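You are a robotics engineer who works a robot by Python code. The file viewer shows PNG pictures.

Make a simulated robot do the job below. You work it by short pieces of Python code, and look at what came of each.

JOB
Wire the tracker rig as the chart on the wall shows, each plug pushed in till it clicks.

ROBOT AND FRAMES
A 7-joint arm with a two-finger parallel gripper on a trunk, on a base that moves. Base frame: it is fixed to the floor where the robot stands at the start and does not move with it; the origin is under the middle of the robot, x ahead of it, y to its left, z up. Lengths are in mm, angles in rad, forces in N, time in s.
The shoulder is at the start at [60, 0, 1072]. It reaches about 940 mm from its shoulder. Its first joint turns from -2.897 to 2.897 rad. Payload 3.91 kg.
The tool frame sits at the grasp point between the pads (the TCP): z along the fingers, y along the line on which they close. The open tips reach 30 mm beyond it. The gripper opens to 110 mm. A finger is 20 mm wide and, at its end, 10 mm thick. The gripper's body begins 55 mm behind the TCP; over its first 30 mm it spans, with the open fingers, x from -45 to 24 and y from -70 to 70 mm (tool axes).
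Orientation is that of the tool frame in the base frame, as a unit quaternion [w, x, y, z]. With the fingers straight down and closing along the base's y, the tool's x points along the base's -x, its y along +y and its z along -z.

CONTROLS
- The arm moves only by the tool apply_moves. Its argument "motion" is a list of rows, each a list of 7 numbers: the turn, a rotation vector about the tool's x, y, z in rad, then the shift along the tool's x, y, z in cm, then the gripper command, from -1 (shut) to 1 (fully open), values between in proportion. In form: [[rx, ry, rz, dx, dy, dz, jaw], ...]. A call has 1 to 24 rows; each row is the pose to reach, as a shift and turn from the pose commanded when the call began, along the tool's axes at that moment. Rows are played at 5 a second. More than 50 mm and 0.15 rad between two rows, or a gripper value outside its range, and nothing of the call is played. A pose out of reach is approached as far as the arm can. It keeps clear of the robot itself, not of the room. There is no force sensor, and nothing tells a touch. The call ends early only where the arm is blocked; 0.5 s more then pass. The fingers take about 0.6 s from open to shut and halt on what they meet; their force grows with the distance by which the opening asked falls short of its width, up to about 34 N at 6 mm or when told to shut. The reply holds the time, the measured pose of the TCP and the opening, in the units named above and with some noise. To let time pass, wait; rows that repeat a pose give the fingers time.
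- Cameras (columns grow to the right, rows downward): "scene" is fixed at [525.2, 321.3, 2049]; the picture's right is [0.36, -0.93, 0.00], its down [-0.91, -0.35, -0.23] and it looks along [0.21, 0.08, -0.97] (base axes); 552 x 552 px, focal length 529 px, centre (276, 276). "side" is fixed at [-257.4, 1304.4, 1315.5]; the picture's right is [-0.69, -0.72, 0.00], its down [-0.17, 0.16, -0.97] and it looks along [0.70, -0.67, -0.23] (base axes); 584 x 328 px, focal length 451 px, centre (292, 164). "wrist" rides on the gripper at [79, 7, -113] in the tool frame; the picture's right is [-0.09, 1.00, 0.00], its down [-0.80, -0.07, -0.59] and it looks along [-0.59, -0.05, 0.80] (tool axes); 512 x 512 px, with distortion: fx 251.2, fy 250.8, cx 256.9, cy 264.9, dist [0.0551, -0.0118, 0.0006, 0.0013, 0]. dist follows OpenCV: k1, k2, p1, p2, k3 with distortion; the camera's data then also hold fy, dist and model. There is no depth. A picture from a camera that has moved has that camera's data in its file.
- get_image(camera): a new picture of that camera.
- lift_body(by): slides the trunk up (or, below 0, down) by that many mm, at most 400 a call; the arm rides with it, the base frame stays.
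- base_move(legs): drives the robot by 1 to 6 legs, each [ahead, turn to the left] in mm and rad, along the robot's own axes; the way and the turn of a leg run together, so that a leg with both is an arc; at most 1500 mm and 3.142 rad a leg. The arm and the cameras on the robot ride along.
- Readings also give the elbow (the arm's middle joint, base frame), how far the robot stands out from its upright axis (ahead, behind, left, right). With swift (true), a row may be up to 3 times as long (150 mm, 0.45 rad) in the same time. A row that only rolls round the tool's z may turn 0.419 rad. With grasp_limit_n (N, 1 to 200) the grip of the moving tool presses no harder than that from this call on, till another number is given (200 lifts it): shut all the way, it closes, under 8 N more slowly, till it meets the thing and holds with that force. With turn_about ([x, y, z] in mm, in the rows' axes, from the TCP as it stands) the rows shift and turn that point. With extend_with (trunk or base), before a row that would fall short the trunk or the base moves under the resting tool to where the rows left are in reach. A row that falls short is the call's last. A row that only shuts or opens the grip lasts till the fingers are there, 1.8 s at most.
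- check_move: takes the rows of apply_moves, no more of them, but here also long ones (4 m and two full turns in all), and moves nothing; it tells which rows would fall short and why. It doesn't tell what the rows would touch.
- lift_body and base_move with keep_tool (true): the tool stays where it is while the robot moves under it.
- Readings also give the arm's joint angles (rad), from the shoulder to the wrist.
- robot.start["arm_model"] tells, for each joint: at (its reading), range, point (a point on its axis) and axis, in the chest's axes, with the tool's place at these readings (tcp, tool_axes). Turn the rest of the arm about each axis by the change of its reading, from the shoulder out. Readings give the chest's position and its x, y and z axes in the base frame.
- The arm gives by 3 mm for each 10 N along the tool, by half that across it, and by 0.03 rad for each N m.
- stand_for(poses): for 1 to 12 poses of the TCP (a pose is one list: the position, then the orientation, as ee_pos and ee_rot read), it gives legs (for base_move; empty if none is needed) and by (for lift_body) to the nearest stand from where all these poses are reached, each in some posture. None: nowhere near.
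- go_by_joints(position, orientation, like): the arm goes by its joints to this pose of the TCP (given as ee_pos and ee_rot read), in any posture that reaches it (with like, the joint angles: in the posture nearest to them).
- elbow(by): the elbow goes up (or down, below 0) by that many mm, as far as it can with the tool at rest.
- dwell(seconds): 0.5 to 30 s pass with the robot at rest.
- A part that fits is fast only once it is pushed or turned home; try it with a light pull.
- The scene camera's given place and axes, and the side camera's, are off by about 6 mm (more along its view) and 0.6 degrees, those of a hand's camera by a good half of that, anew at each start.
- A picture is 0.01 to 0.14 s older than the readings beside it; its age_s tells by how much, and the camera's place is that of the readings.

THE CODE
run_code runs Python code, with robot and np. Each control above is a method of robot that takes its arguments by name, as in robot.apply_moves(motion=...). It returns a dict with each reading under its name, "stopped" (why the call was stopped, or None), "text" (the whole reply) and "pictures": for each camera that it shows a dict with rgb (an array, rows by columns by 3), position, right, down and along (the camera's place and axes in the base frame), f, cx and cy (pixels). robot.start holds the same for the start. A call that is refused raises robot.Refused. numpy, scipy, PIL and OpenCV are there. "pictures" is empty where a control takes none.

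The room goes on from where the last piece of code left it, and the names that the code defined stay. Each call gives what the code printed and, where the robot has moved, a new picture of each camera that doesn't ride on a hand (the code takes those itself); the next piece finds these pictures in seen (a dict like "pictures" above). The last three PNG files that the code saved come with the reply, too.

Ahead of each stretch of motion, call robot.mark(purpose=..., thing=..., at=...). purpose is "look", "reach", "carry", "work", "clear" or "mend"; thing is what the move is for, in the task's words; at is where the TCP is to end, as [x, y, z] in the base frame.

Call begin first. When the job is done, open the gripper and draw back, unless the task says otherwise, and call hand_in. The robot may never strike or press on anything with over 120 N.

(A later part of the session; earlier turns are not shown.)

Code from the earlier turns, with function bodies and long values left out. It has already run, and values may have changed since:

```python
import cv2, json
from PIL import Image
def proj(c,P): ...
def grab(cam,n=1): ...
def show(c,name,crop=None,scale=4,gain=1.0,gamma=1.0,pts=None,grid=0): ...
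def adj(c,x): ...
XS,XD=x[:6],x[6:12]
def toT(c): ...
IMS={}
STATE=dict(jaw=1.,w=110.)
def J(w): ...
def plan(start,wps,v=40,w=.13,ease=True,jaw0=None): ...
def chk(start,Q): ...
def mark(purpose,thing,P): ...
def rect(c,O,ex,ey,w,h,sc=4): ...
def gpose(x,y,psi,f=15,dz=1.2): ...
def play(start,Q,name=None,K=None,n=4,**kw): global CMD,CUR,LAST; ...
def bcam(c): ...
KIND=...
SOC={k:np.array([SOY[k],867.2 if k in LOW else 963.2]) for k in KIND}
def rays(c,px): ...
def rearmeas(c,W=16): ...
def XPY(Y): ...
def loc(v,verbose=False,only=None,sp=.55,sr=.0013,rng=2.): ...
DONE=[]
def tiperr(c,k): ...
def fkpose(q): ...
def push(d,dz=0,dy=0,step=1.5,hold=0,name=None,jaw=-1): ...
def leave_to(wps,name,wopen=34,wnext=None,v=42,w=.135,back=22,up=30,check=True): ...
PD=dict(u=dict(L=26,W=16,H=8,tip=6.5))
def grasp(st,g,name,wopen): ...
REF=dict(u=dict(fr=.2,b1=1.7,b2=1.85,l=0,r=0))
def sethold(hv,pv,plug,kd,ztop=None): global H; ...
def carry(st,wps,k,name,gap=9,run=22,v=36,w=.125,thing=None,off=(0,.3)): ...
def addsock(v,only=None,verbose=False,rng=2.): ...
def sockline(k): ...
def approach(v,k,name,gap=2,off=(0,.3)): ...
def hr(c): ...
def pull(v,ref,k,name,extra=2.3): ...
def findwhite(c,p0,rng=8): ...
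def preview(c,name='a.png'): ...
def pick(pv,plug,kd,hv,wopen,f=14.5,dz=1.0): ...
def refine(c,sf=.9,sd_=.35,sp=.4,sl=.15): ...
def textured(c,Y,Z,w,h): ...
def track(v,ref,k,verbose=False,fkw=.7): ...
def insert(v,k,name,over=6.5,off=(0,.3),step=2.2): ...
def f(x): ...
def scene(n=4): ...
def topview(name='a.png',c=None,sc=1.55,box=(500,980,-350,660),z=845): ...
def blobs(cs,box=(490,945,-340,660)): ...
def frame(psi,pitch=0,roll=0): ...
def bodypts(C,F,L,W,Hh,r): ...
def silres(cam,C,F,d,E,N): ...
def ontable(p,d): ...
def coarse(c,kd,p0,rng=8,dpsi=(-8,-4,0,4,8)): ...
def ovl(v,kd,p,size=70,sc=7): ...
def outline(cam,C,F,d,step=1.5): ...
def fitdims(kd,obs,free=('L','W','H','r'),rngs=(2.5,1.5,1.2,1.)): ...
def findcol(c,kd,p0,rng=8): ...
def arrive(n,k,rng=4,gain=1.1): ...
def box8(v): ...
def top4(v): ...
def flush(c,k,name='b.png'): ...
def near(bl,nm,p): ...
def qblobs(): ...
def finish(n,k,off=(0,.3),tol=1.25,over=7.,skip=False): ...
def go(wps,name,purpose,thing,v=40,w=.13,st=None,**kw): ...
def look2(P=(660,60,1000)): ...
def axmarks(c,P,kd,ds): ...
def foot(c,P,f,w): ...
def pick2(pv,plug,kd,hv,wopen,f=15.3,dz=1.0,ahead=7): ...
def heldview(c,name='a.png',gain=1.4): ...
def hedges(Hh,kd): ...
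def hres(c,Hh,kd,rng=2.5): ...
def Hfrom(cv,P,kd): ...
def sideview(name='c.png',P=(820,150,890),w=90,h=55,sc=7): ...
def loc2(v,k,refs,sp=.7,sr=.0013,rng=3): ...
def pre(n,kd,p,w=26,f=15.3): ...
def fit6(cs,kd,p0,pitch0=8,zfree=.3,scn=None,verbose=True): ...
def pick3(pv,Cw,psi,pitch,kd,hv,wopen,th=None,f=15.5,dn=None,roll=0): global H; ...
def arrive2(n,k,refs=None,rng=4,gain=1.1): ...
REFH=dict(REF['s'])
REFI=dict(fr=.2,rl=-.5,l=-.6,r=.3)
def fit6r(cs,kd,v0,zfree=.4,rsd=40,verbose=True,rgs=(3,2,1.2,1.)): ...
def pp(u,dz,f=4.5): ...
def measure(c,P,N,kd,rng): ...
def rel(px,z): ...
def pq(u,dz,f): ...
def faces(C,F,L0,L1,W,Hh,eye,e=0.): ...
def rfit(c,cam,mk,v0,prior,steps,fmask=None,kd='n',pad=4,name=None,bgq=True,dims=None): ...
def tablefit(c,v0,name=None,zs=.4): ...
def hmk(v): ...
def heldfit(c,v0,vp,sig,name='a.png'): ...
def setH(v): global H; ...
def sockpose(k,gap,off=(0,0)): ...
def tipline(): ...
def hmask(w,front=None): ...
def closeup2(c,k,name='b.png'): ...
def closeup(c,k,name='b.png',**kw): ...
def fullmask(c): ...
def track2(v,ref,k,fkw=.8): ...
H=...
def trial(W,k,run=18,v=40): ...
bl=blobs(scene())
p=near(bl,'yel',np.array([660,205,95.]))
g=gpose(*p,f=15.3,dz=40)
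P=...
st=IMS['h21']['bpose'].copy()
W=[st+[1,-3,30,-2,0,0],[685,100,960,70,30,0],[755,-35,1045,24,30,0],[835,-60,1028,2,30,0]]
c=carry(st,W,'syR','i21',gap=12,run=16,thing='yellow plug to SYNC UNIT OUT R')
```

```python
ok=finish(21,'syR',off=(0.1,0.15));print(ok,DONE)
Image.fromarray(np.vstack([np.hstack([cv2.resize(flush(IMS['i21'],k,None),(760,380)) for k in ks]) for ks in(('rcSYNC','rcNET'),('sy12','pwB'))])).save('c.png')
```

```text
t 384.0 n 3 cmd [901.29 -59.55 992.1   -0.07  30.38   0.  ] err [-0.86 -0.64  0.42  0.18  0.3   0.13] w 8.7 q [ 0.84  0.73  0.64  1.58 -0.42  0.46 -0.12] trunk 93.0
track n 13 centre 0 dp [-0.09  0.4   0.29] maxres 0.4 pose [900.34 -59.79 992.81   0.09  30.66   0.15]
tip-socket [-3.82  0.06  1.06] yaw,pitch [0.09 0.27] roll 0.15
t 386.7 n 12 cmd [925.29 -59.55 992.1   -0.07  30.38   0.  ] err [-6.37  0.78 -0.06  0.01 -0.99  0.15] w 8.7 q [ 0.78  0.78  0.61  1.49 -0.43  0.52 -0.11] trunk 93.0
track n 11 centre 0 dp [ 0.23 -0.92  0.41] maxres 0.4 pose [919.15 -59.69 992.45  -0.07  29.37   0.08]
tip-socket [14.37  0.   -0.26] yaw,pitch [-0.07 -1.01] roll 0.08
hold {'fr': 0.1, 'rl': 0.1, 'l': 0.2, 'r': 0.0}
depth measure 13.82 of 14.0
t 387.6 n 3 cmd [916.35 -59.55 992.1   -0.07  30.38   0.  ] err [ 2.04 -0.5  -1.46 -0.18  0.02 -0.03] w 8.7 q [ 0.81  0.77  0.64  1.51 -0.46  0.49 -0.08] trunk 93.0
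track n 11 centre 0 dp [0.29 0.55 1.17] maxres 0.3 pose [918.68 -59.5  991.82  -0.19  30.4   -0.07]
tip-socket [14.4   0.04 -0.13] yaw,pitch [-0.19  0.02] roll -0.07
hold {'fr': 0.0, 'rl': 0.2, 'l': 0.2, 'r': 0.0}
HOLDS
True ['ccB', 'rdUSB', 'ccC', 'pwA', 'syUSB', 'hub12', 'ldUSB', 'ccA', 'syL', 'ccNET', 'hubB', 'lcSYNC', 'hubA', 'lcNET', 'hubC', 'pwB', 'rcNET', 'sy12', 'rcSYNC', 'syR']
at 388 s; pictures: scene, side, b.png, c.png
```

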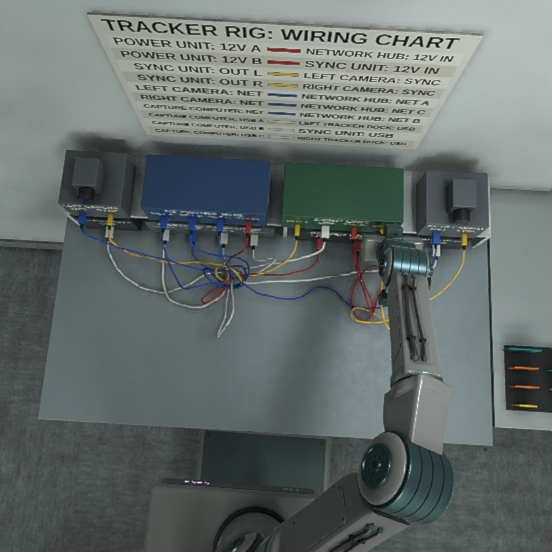

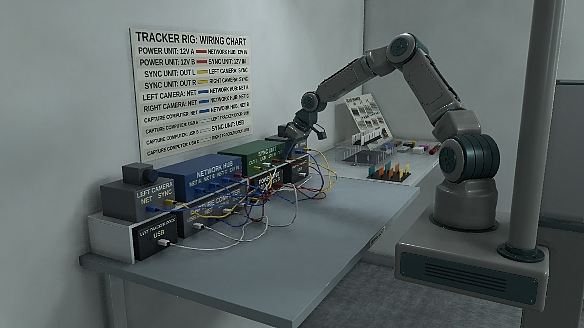

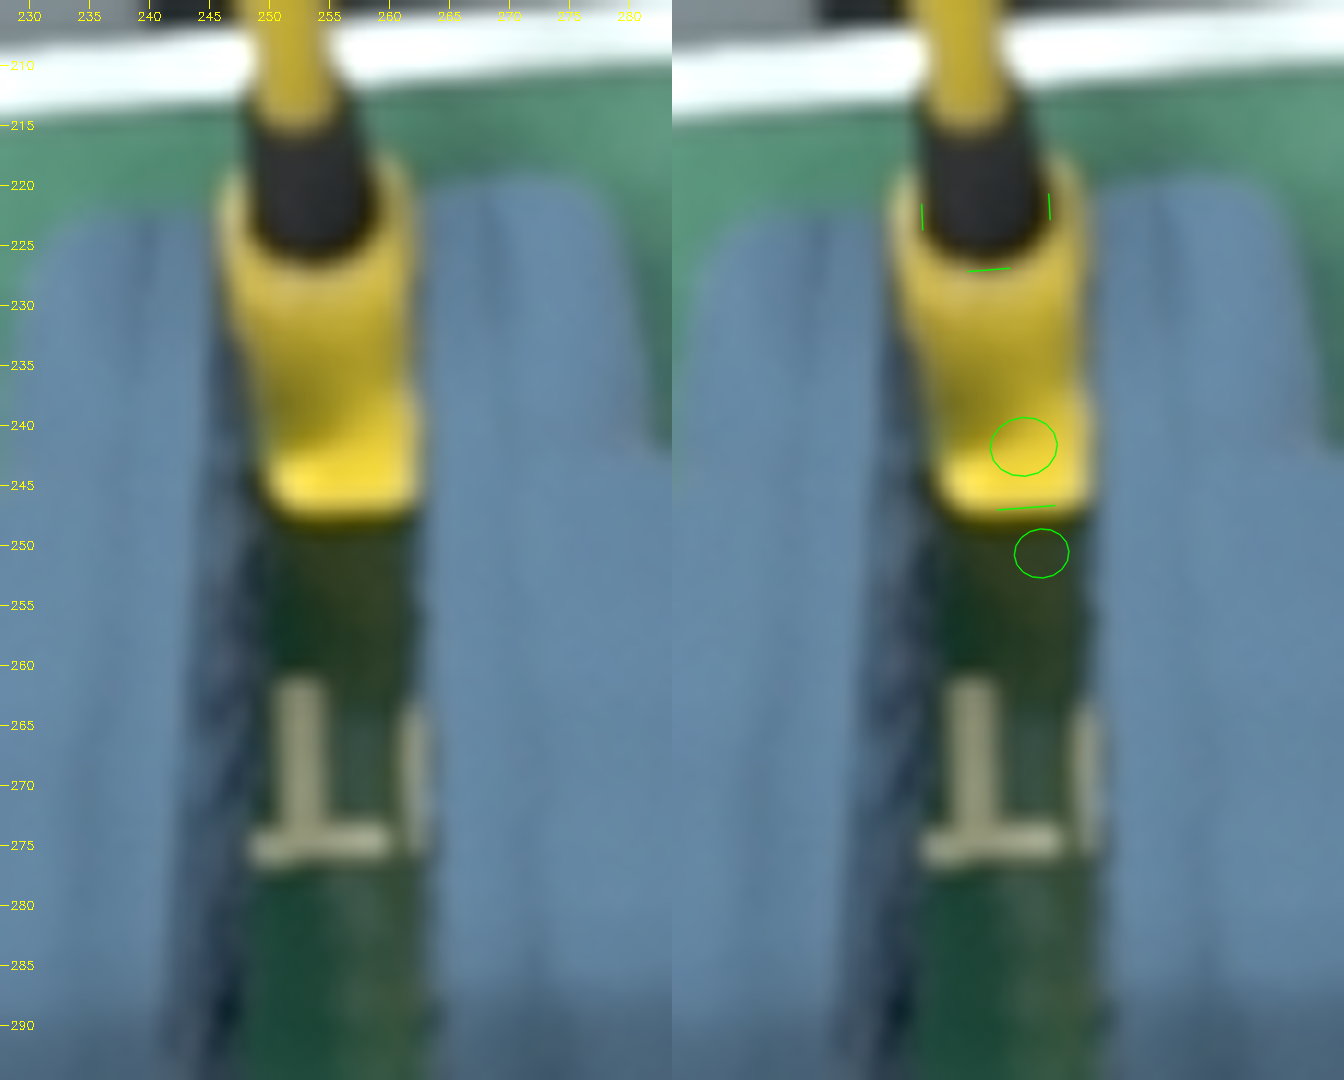

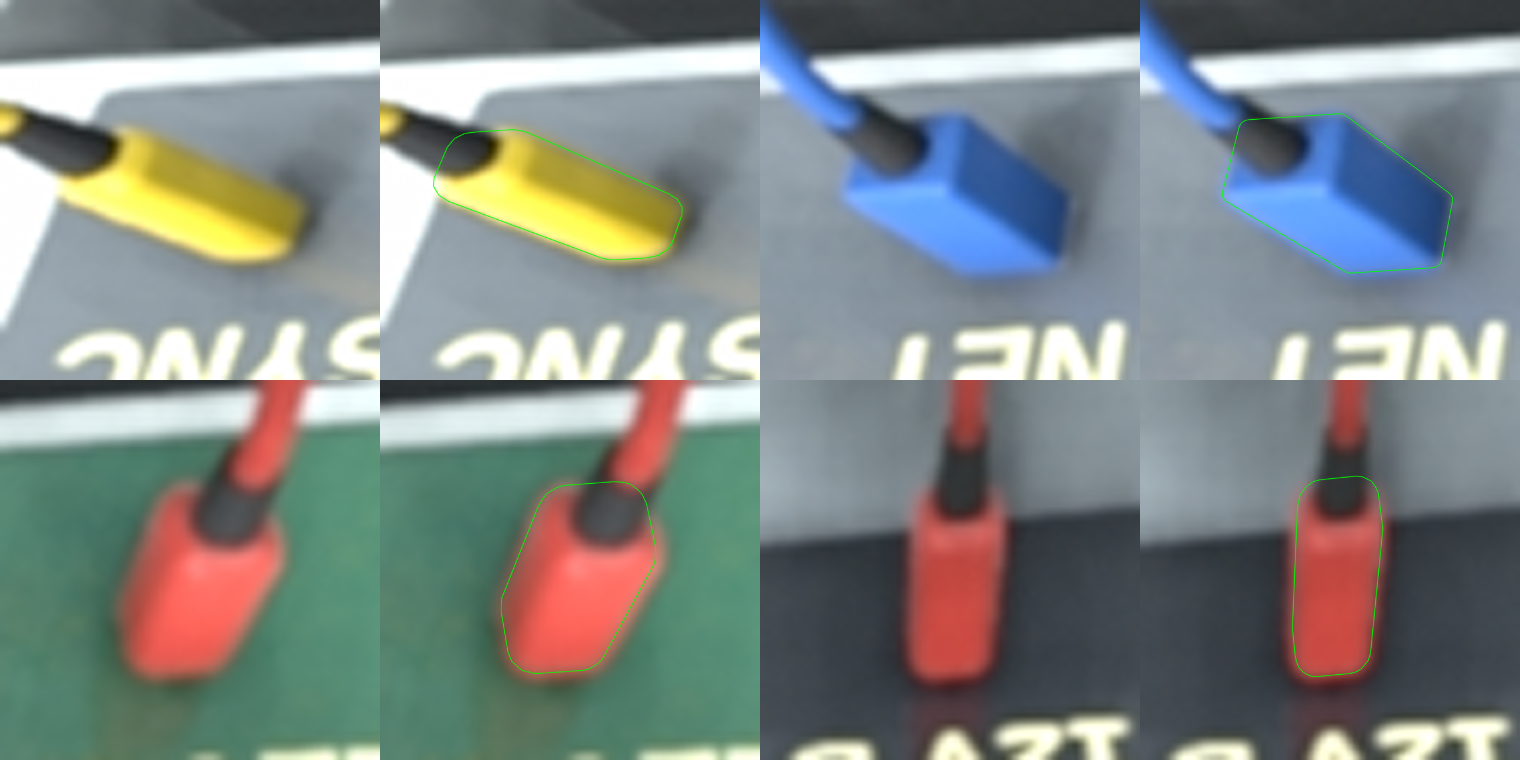

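```python
ks=['hubA','hubB','hub12','ccA','ccNET','ccB','ccC','syL']
ims=[cv2.resize(flush(IMS['i16'],k,None),(700,350)) for k in ks]
Image.fromarray(np.vstack([np.hstack(ims[i:i+2]) for i in range(0,8,2)])).save('a.png')
sd=toT(adj(grab('side',16),XD));cs=scene(16)
def outline(cam,k):
    d=PD[KIND[k]];Y,Z=SOC[k];C=np.array([XPY(Y)-d['L']/2,Y,Z]);px=proj(cam,bodypts(C,np.eye(3),d['L'],d['W'],d['H'],max(d['r'],.5)));hl=cv2.convexHull(px.astype(np.float32))[:,0];return np.vstack([hl,hl[:1]])
u=proj(sd,np.array([[930,480,925.]]))[0];cr=(int(u[0]-40),int(u[1]-26),int(u[0]+42),int(u[1]+34))
show(sd,'b.png',cr,16,gain=1.4,pts=[outline(sd,k) for k in('lcNET','lcSYNC','ldUSB','hubA','hubB','hubC','ccA','ccNET')])
im=rect(cs,[975,610,969.5],[0,-1,0],[-1,0,0],350,85,4.5);im=np.ascontiguousarray(np.clip(im*1.4,0,255).astype(np.uint8));im2=im.copy()
for k in('lcNET','lcSYNC','hubA','hubB','hubC'):
    d=PD[KIND[k]];Y=SOC[k][0];cv2.rectangle(im2,(int((610-Y-d['W']/2)*4.5),int((975-XPY(Y))*4.5)),(int((610-Y+d['W']/2)*4.5),int((975-XPY(Y)+d['L'])*4.5)),(0,255,0),1)
Image.fromarray(np.vstack([im,im2])).save('c.png')
```

```text
at 388 s; pictures: a.png, b.png, c.png
```

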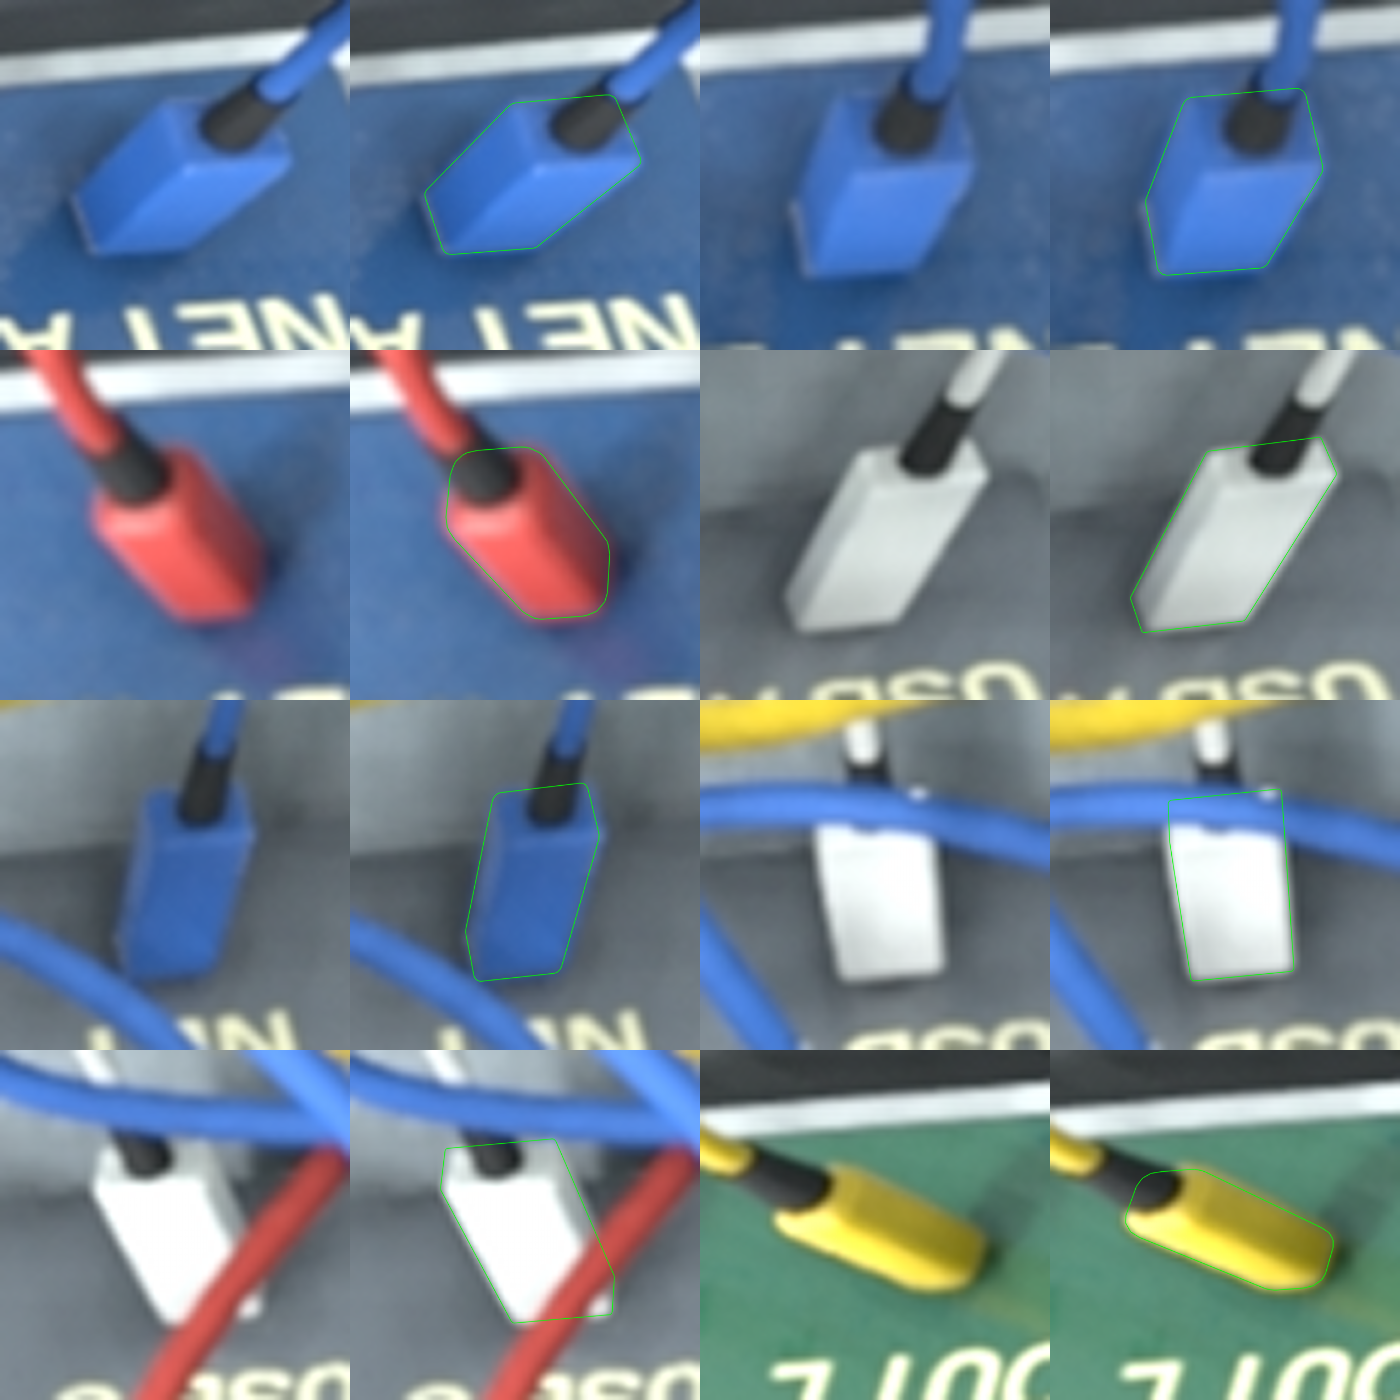

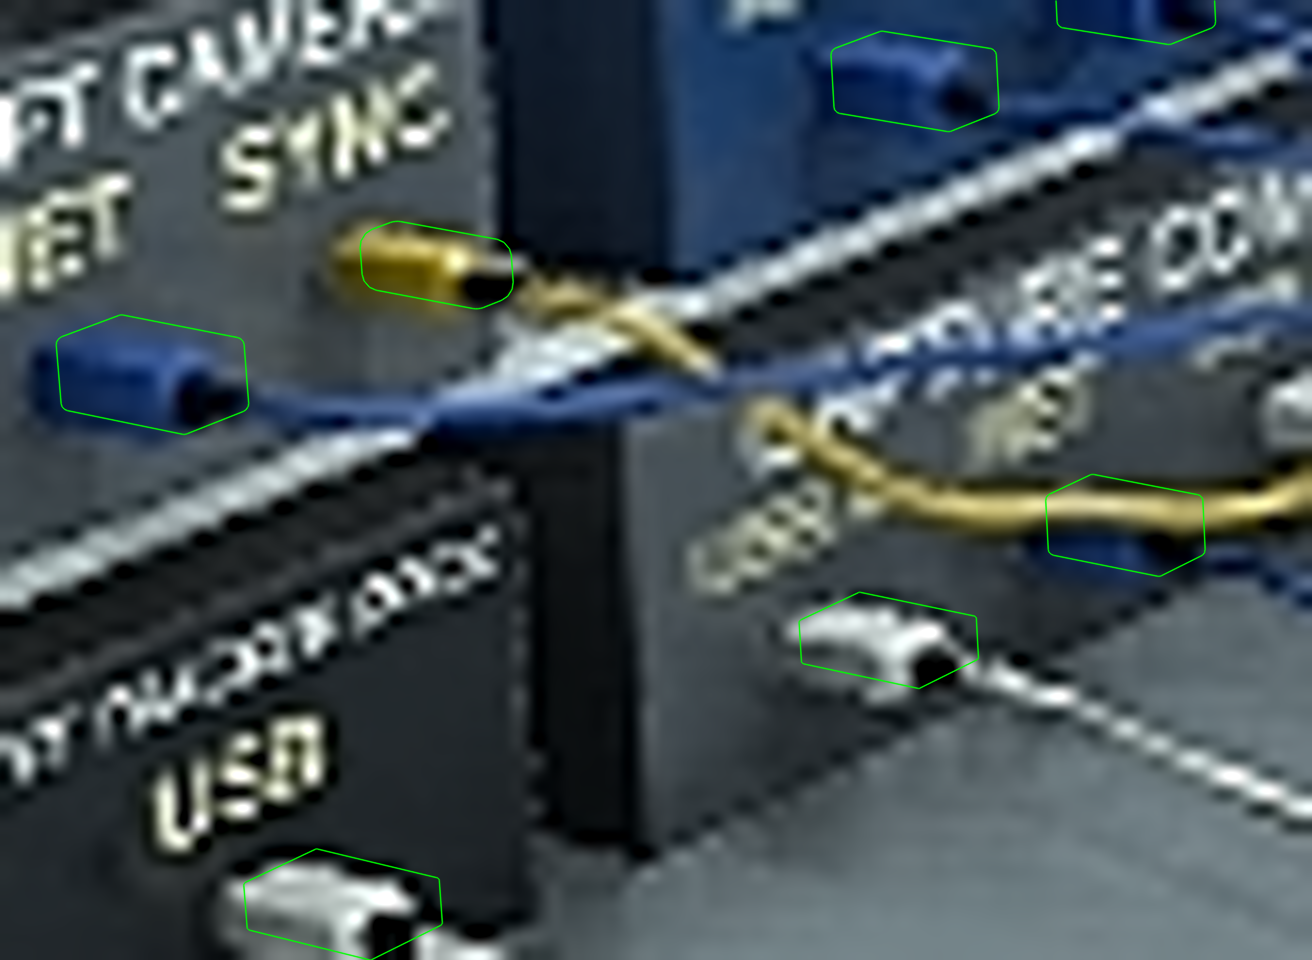

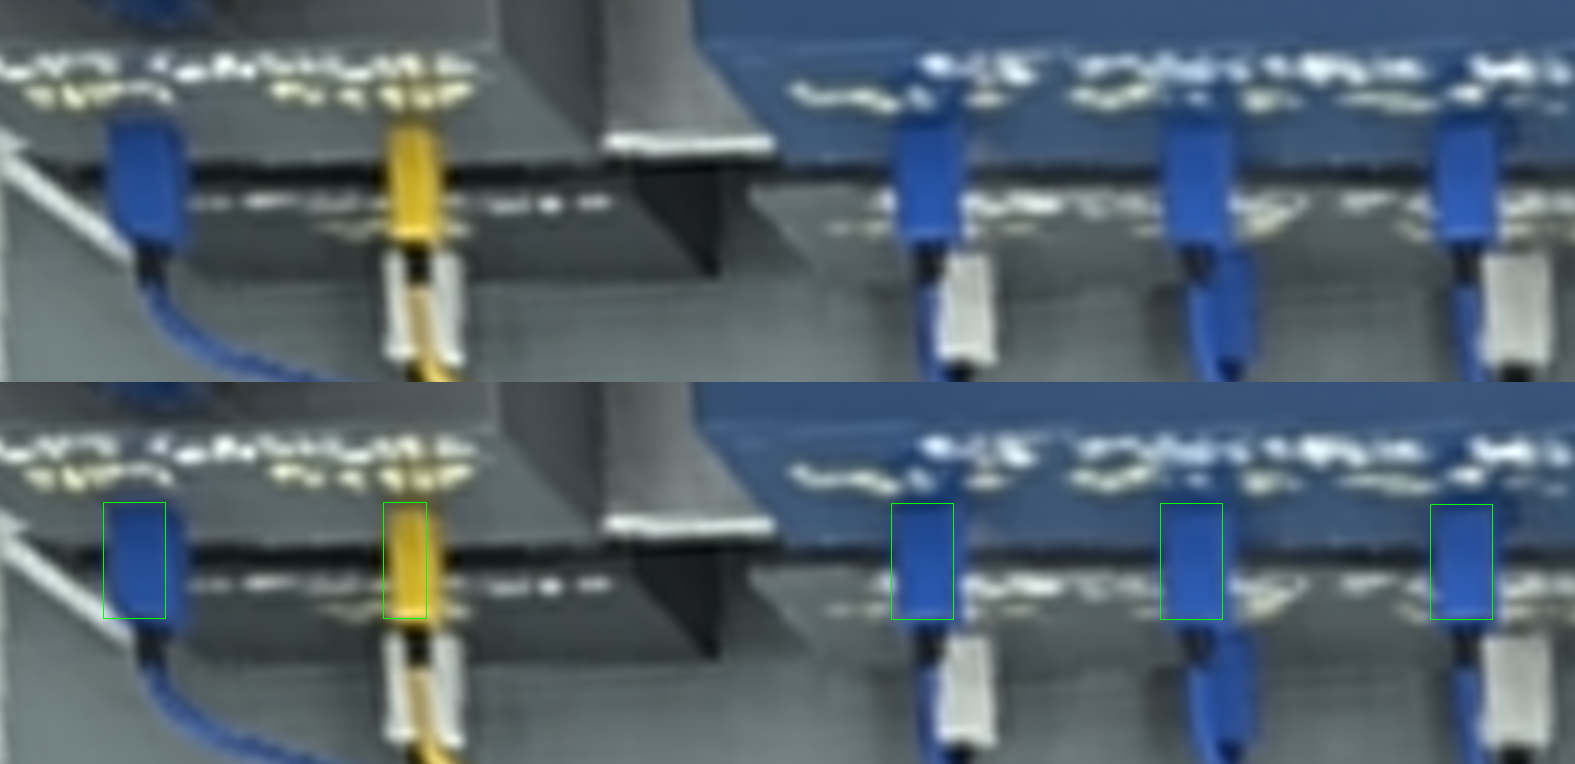

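```python
for n in(14,15,16,18):
    for v in'ln':
        c_=IMS[v+str(n)];print(v,n,'cmd',c_['cmd'][:3],'reading-cmd',(c_['pose']-c_['cmd'])[:3],'bpose-cmd',(c_['bpose']-c_['cmd'])[:3])
from scipy.optimize import curve_fit
from scipy.special import erf
res={}
for rep in range(3):
    cs=scene(12)
    for k in('lcNET','lcSYNC','hubA','hubB','hubC','hub12','syL','sy12','rcNET','rcSYNC'):
        Y=SOC[k][0];im=rect(cs,[935,Y+2,964.2],[0,-1,0],[-1,0,0],4,35,10).astype(float)
        v=im.max(2).mean(1);x=935-np.arange(len(v))/10
        i=v.argmin();lo=v[i];hi=np.median(v[20:70]);j=np.nonzero(v[:i]>(lo+hi)/2)[0][-1]
        res.setdefault(k,[]).append(x[j]-XPY(Y))
for k,r in res.items(): print(k,np.round(r,2))
ims=[]
for v in('i15','j15','l15','n15'):
    ims.append(show(IMS[v],None,(190,170,330,330),3,gain=1.4,gamma=.8))
Image.fromarray(np.hstack(ims)).save('a.png')
```

```text
l 14 cmd [925.45 405.35 991.3 ] reading-cmd [-6.72 -0.62  0.24] bpose-cmd [-6.87 -0.44  0.58]
n 14 cmd [915.77 405.35 991.3 ] reading-cmd [ 2.46 -0.7   0.03] bpose-cmd [ 2.24 -0.5  -0.08]
l 15 cmd [925.94 562.46 983.54] reading-cmd [-7.5   0.29 -0.52] bpose-cmd [-6.88 -0.11  0.03]
n 15 cmd [916.25 562.46 983.54] reading-cmd [1.81 1.06 0.11] bpose-cmd [ 2.04 -0.16 -0.09]
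l 16 cmd [925.6  285.32 989.15] reading-cmd [-7.08  0.97  0.47] bpose-cmd [-7.06  0.48  0.7 ]
n 16 cmd [915.74 285.32 989.15] reading-cmd [ 2.    0.05 -1.14] bpose-cmd [2.33 0.36 0.07]
l 18 cmd [ 925.47 -174.38  990.55] reading-cmd [-7.24  0.34  1.05] bpose-cmd [-7.6  -0.58  1.23]
n 18 cmd [ 915.07 -174.38  990.55] reading-cmd [ 2.28 -0.19  0.62] bpose-cmd [ 2.11 -0.4   0.45]
lcNET [-24.51 -24.51 -24.51]
lcSYNC [-25.14 -25.14 -25.14]
hubA [-25.2 -25.2 -25.2]
hubB [-25.42 -25.42 -25.42]
hubC [-24.85 -24.85 -24.85]
hub12 [-25.38 -25.38 -25.38]
syL [-25.25 -25.25 -25.25]
sy12 [-25.7 -25.7 -25.7]
rcNET [-25.69 -25.69 -25.69]
rcSYNC [-25.92 -25.92 -25.92]
at 388 s; pictures: a.png
```

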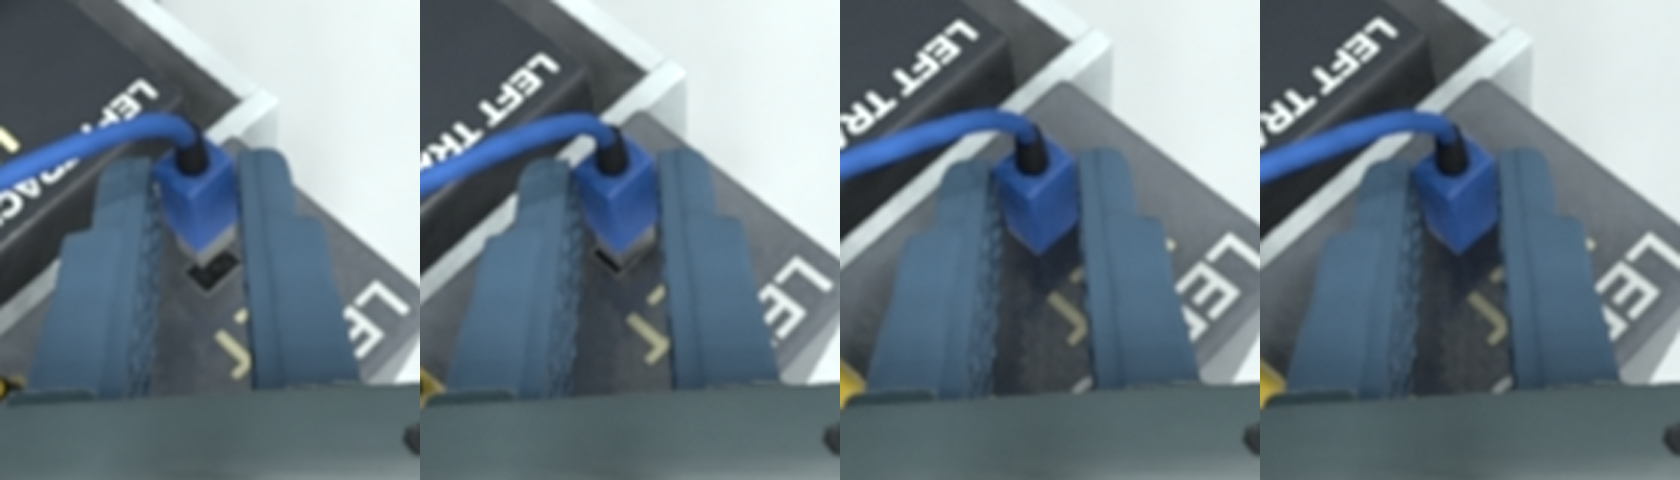

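```python
st=CMD.copy();jo=J(22);a=st+[-3,0,5,0,0,0]
W=[np.r_[st+[-30,0,48,0,0,0],jo],[820,-50,1075,0,30,0,J(60)],[750,-40,1095,0,30,0,J(90)]]
Q=np.vstack([np.r_[st,jo],np.r_[a,jo],plan(a,W,v=40,w=.13,jaw0=jo)]);t=chk(st,Q);print(t)
if t=='every row is in reach':
    mark('clear',STATE['thing'],W[-1]);c=play(st,Q,'end');STATE['sock']=None
    e=loc3('end','syR',['i18','i19','i21'],sp=1.5)
    show(c,'a.png',(0,0,512,330),2.8,gain=1.15)
    ks=['syR','sy12','rcNET','rcSYNC','syUSB','syL']
    ims=[cv2.resize(flush(c,k,None),(600,300)) for k in ks]
    Image.fromarray(np.vstack([np.hstack(ims[i:i+2]) for i in range(0,6,2)])).save('b.png')
    cs=scene(8);show(cs,'c.png',(55,0,505,345),3.4,gain=1.25)
```

```text
every row is in reach
t 390.1 n 9 cmd [ 750.  -40. 1095.    0.   30.    0.] err [ 1.24  1.73 -0.37 -0.19 -0.27 -0.01] w 90.0 q [ 1.4   0.33  1.06  1.98 -0.14  0.52 -0.34] trunk 93.0
  rej hub12 [0.42 0.33] rms 10.9 con -2 frac 1.00 sc 0.63
  rej syL [-0.69  0.61] rms 14.6 con 64 frac 0.88 sc 0.61
  rej sy12 [ 0.   -0.92] rms 8.0 con 20 frac 1.00 sc 0.59
  rej syR [-0.97 -1.16] rms 15.4 con 129 frac 1.00 sc 0.58
  rej rcSYNC [-3.55 -1.19] rms 14.7 con 66 frac 1.00 sc 0.57
  rej ccB [ 2.23 -1.74] rms 14.7 con 84 frac 1.00 sc 0.52
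  rej ccC [ 4.01 -3.01] rms 29.4 con 83 frac 1.00 sc 0.51
  rej pwA [ 0.36 -1.25] rms 8.6 con 48 frac 1.00 sc 0.49
  rej pwB [-0.68 -1.93] rms 6.9 con 61 frac 1.00 sc 0.49
  rej rdUSB [-2.9  -2.53] rms 30.8 con 126 frac 1.00 sc 0.48
loc [] dp [0. 0. 0. 0. 0. 0.] res [] pose [ 751.24  -38.27 1094.63   -0.19   29.73   -0.01]
i18 16 median shift [-0.65 -0.74] [[-0.81, -0.65], [-0.72, -0.56], [-0.64, -0.7]]
i19 26 median shift [-0.64 -0.72] [[-0.85, -0.7], [-0.8, -0.6], [-0.72, -0.68]]
i21 23 median shift [-0.56 -0.8 ] []
loc2 n 65 dp [ 0.78  0.69  0.21 -0.43 -0.27  0.05] rms 0.39 pose [ 752.02  -37.58 1094.84   -0.18   29.74   -0.04]
tip-socket [-152.58   21.97  102.41] yaw,pitch [-0.18 -0.64] roll -0.04
at 390 s; pictures: scene, side, a.png, b.png, c.png
```

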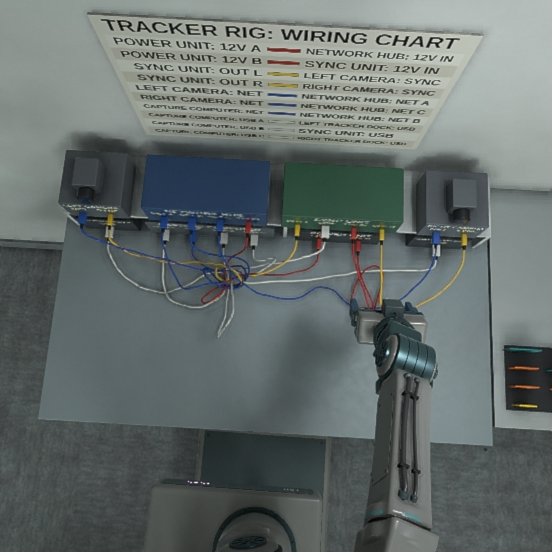

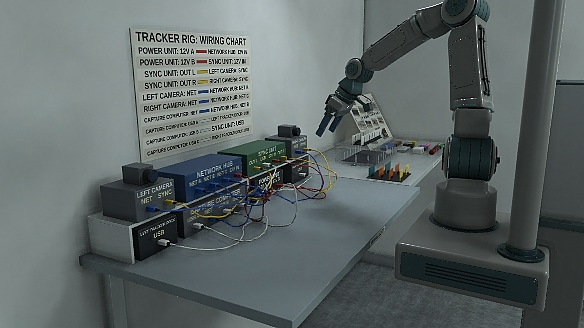

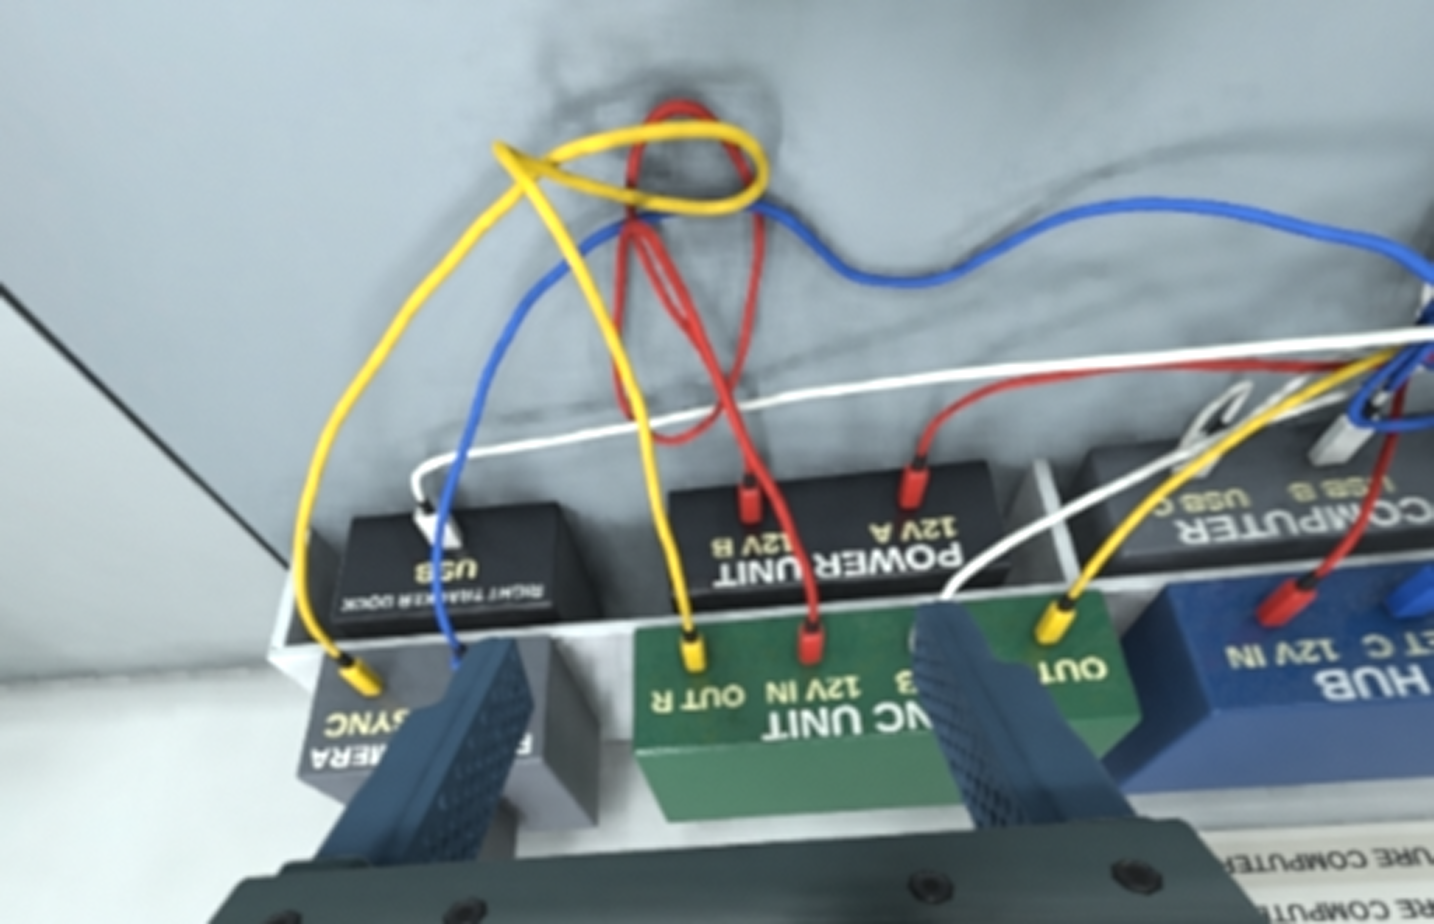

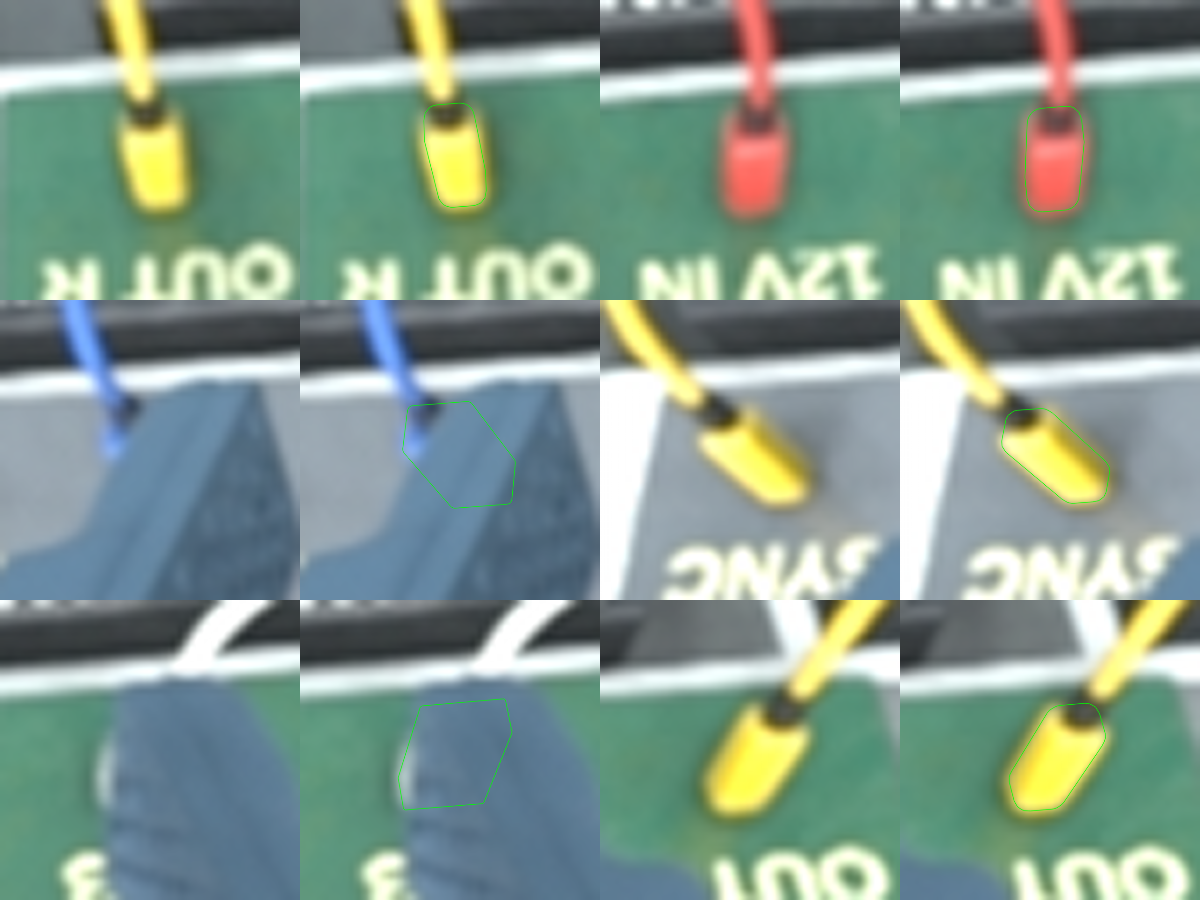

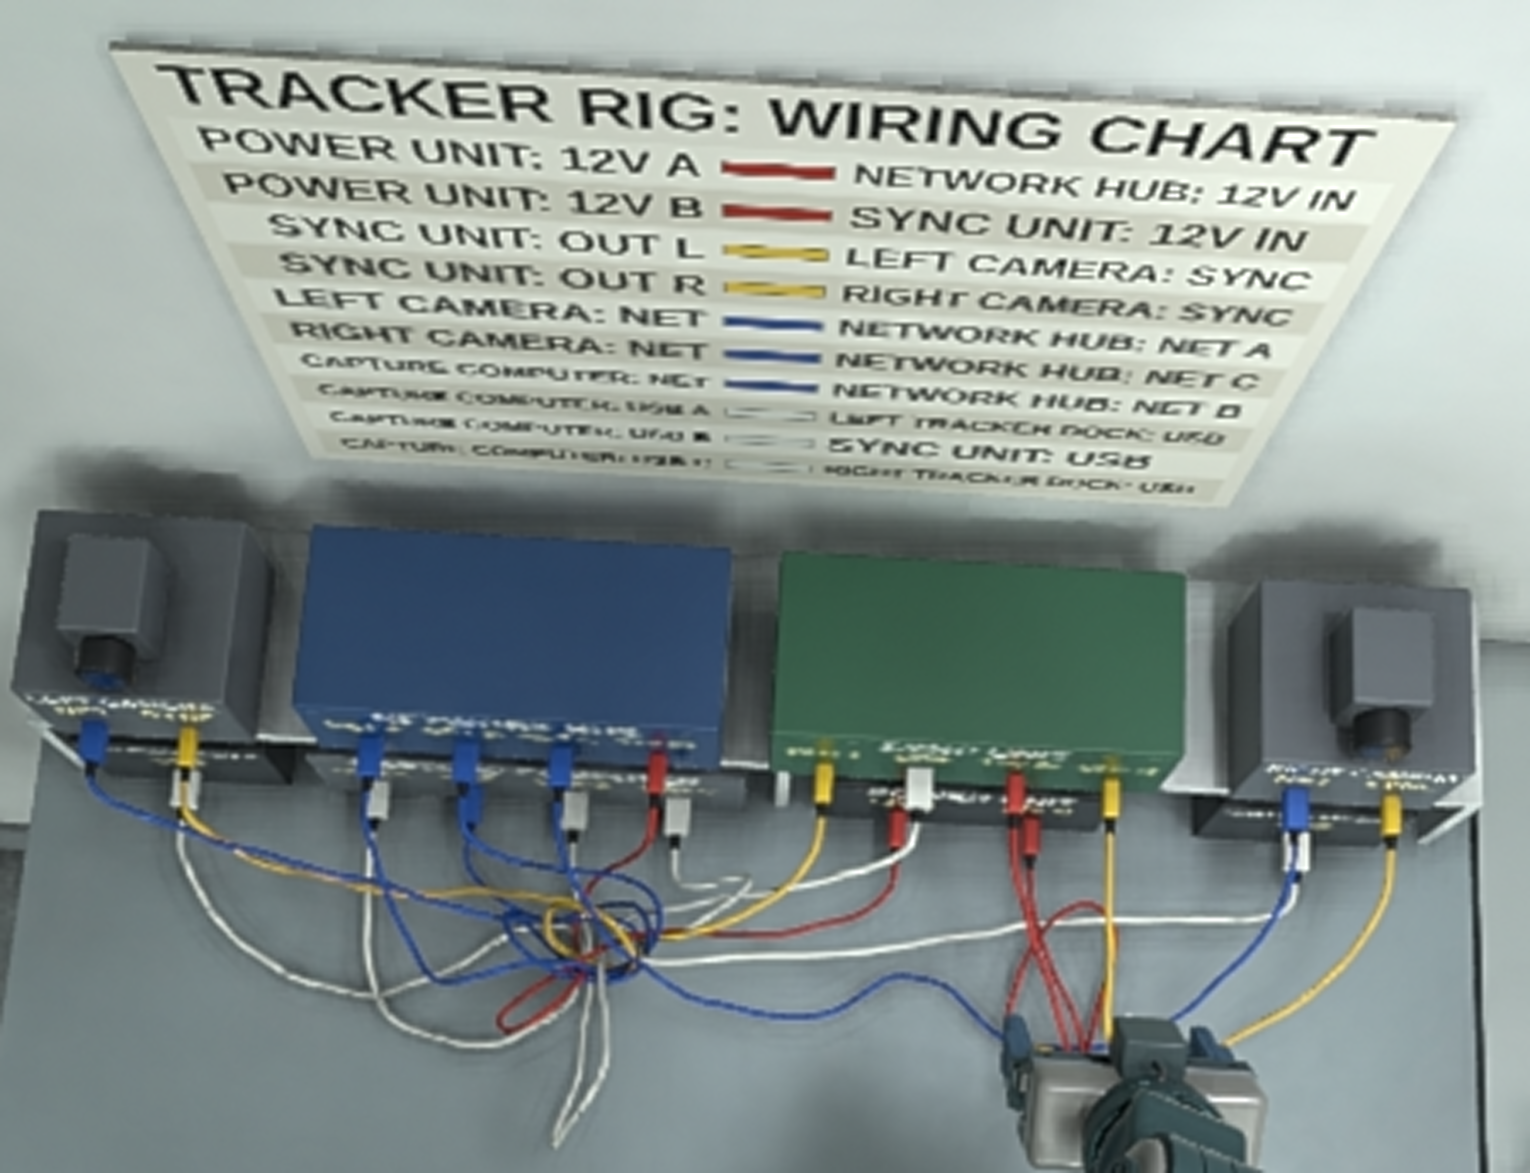

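Request:
hand_in()

```text
Handed in.
```

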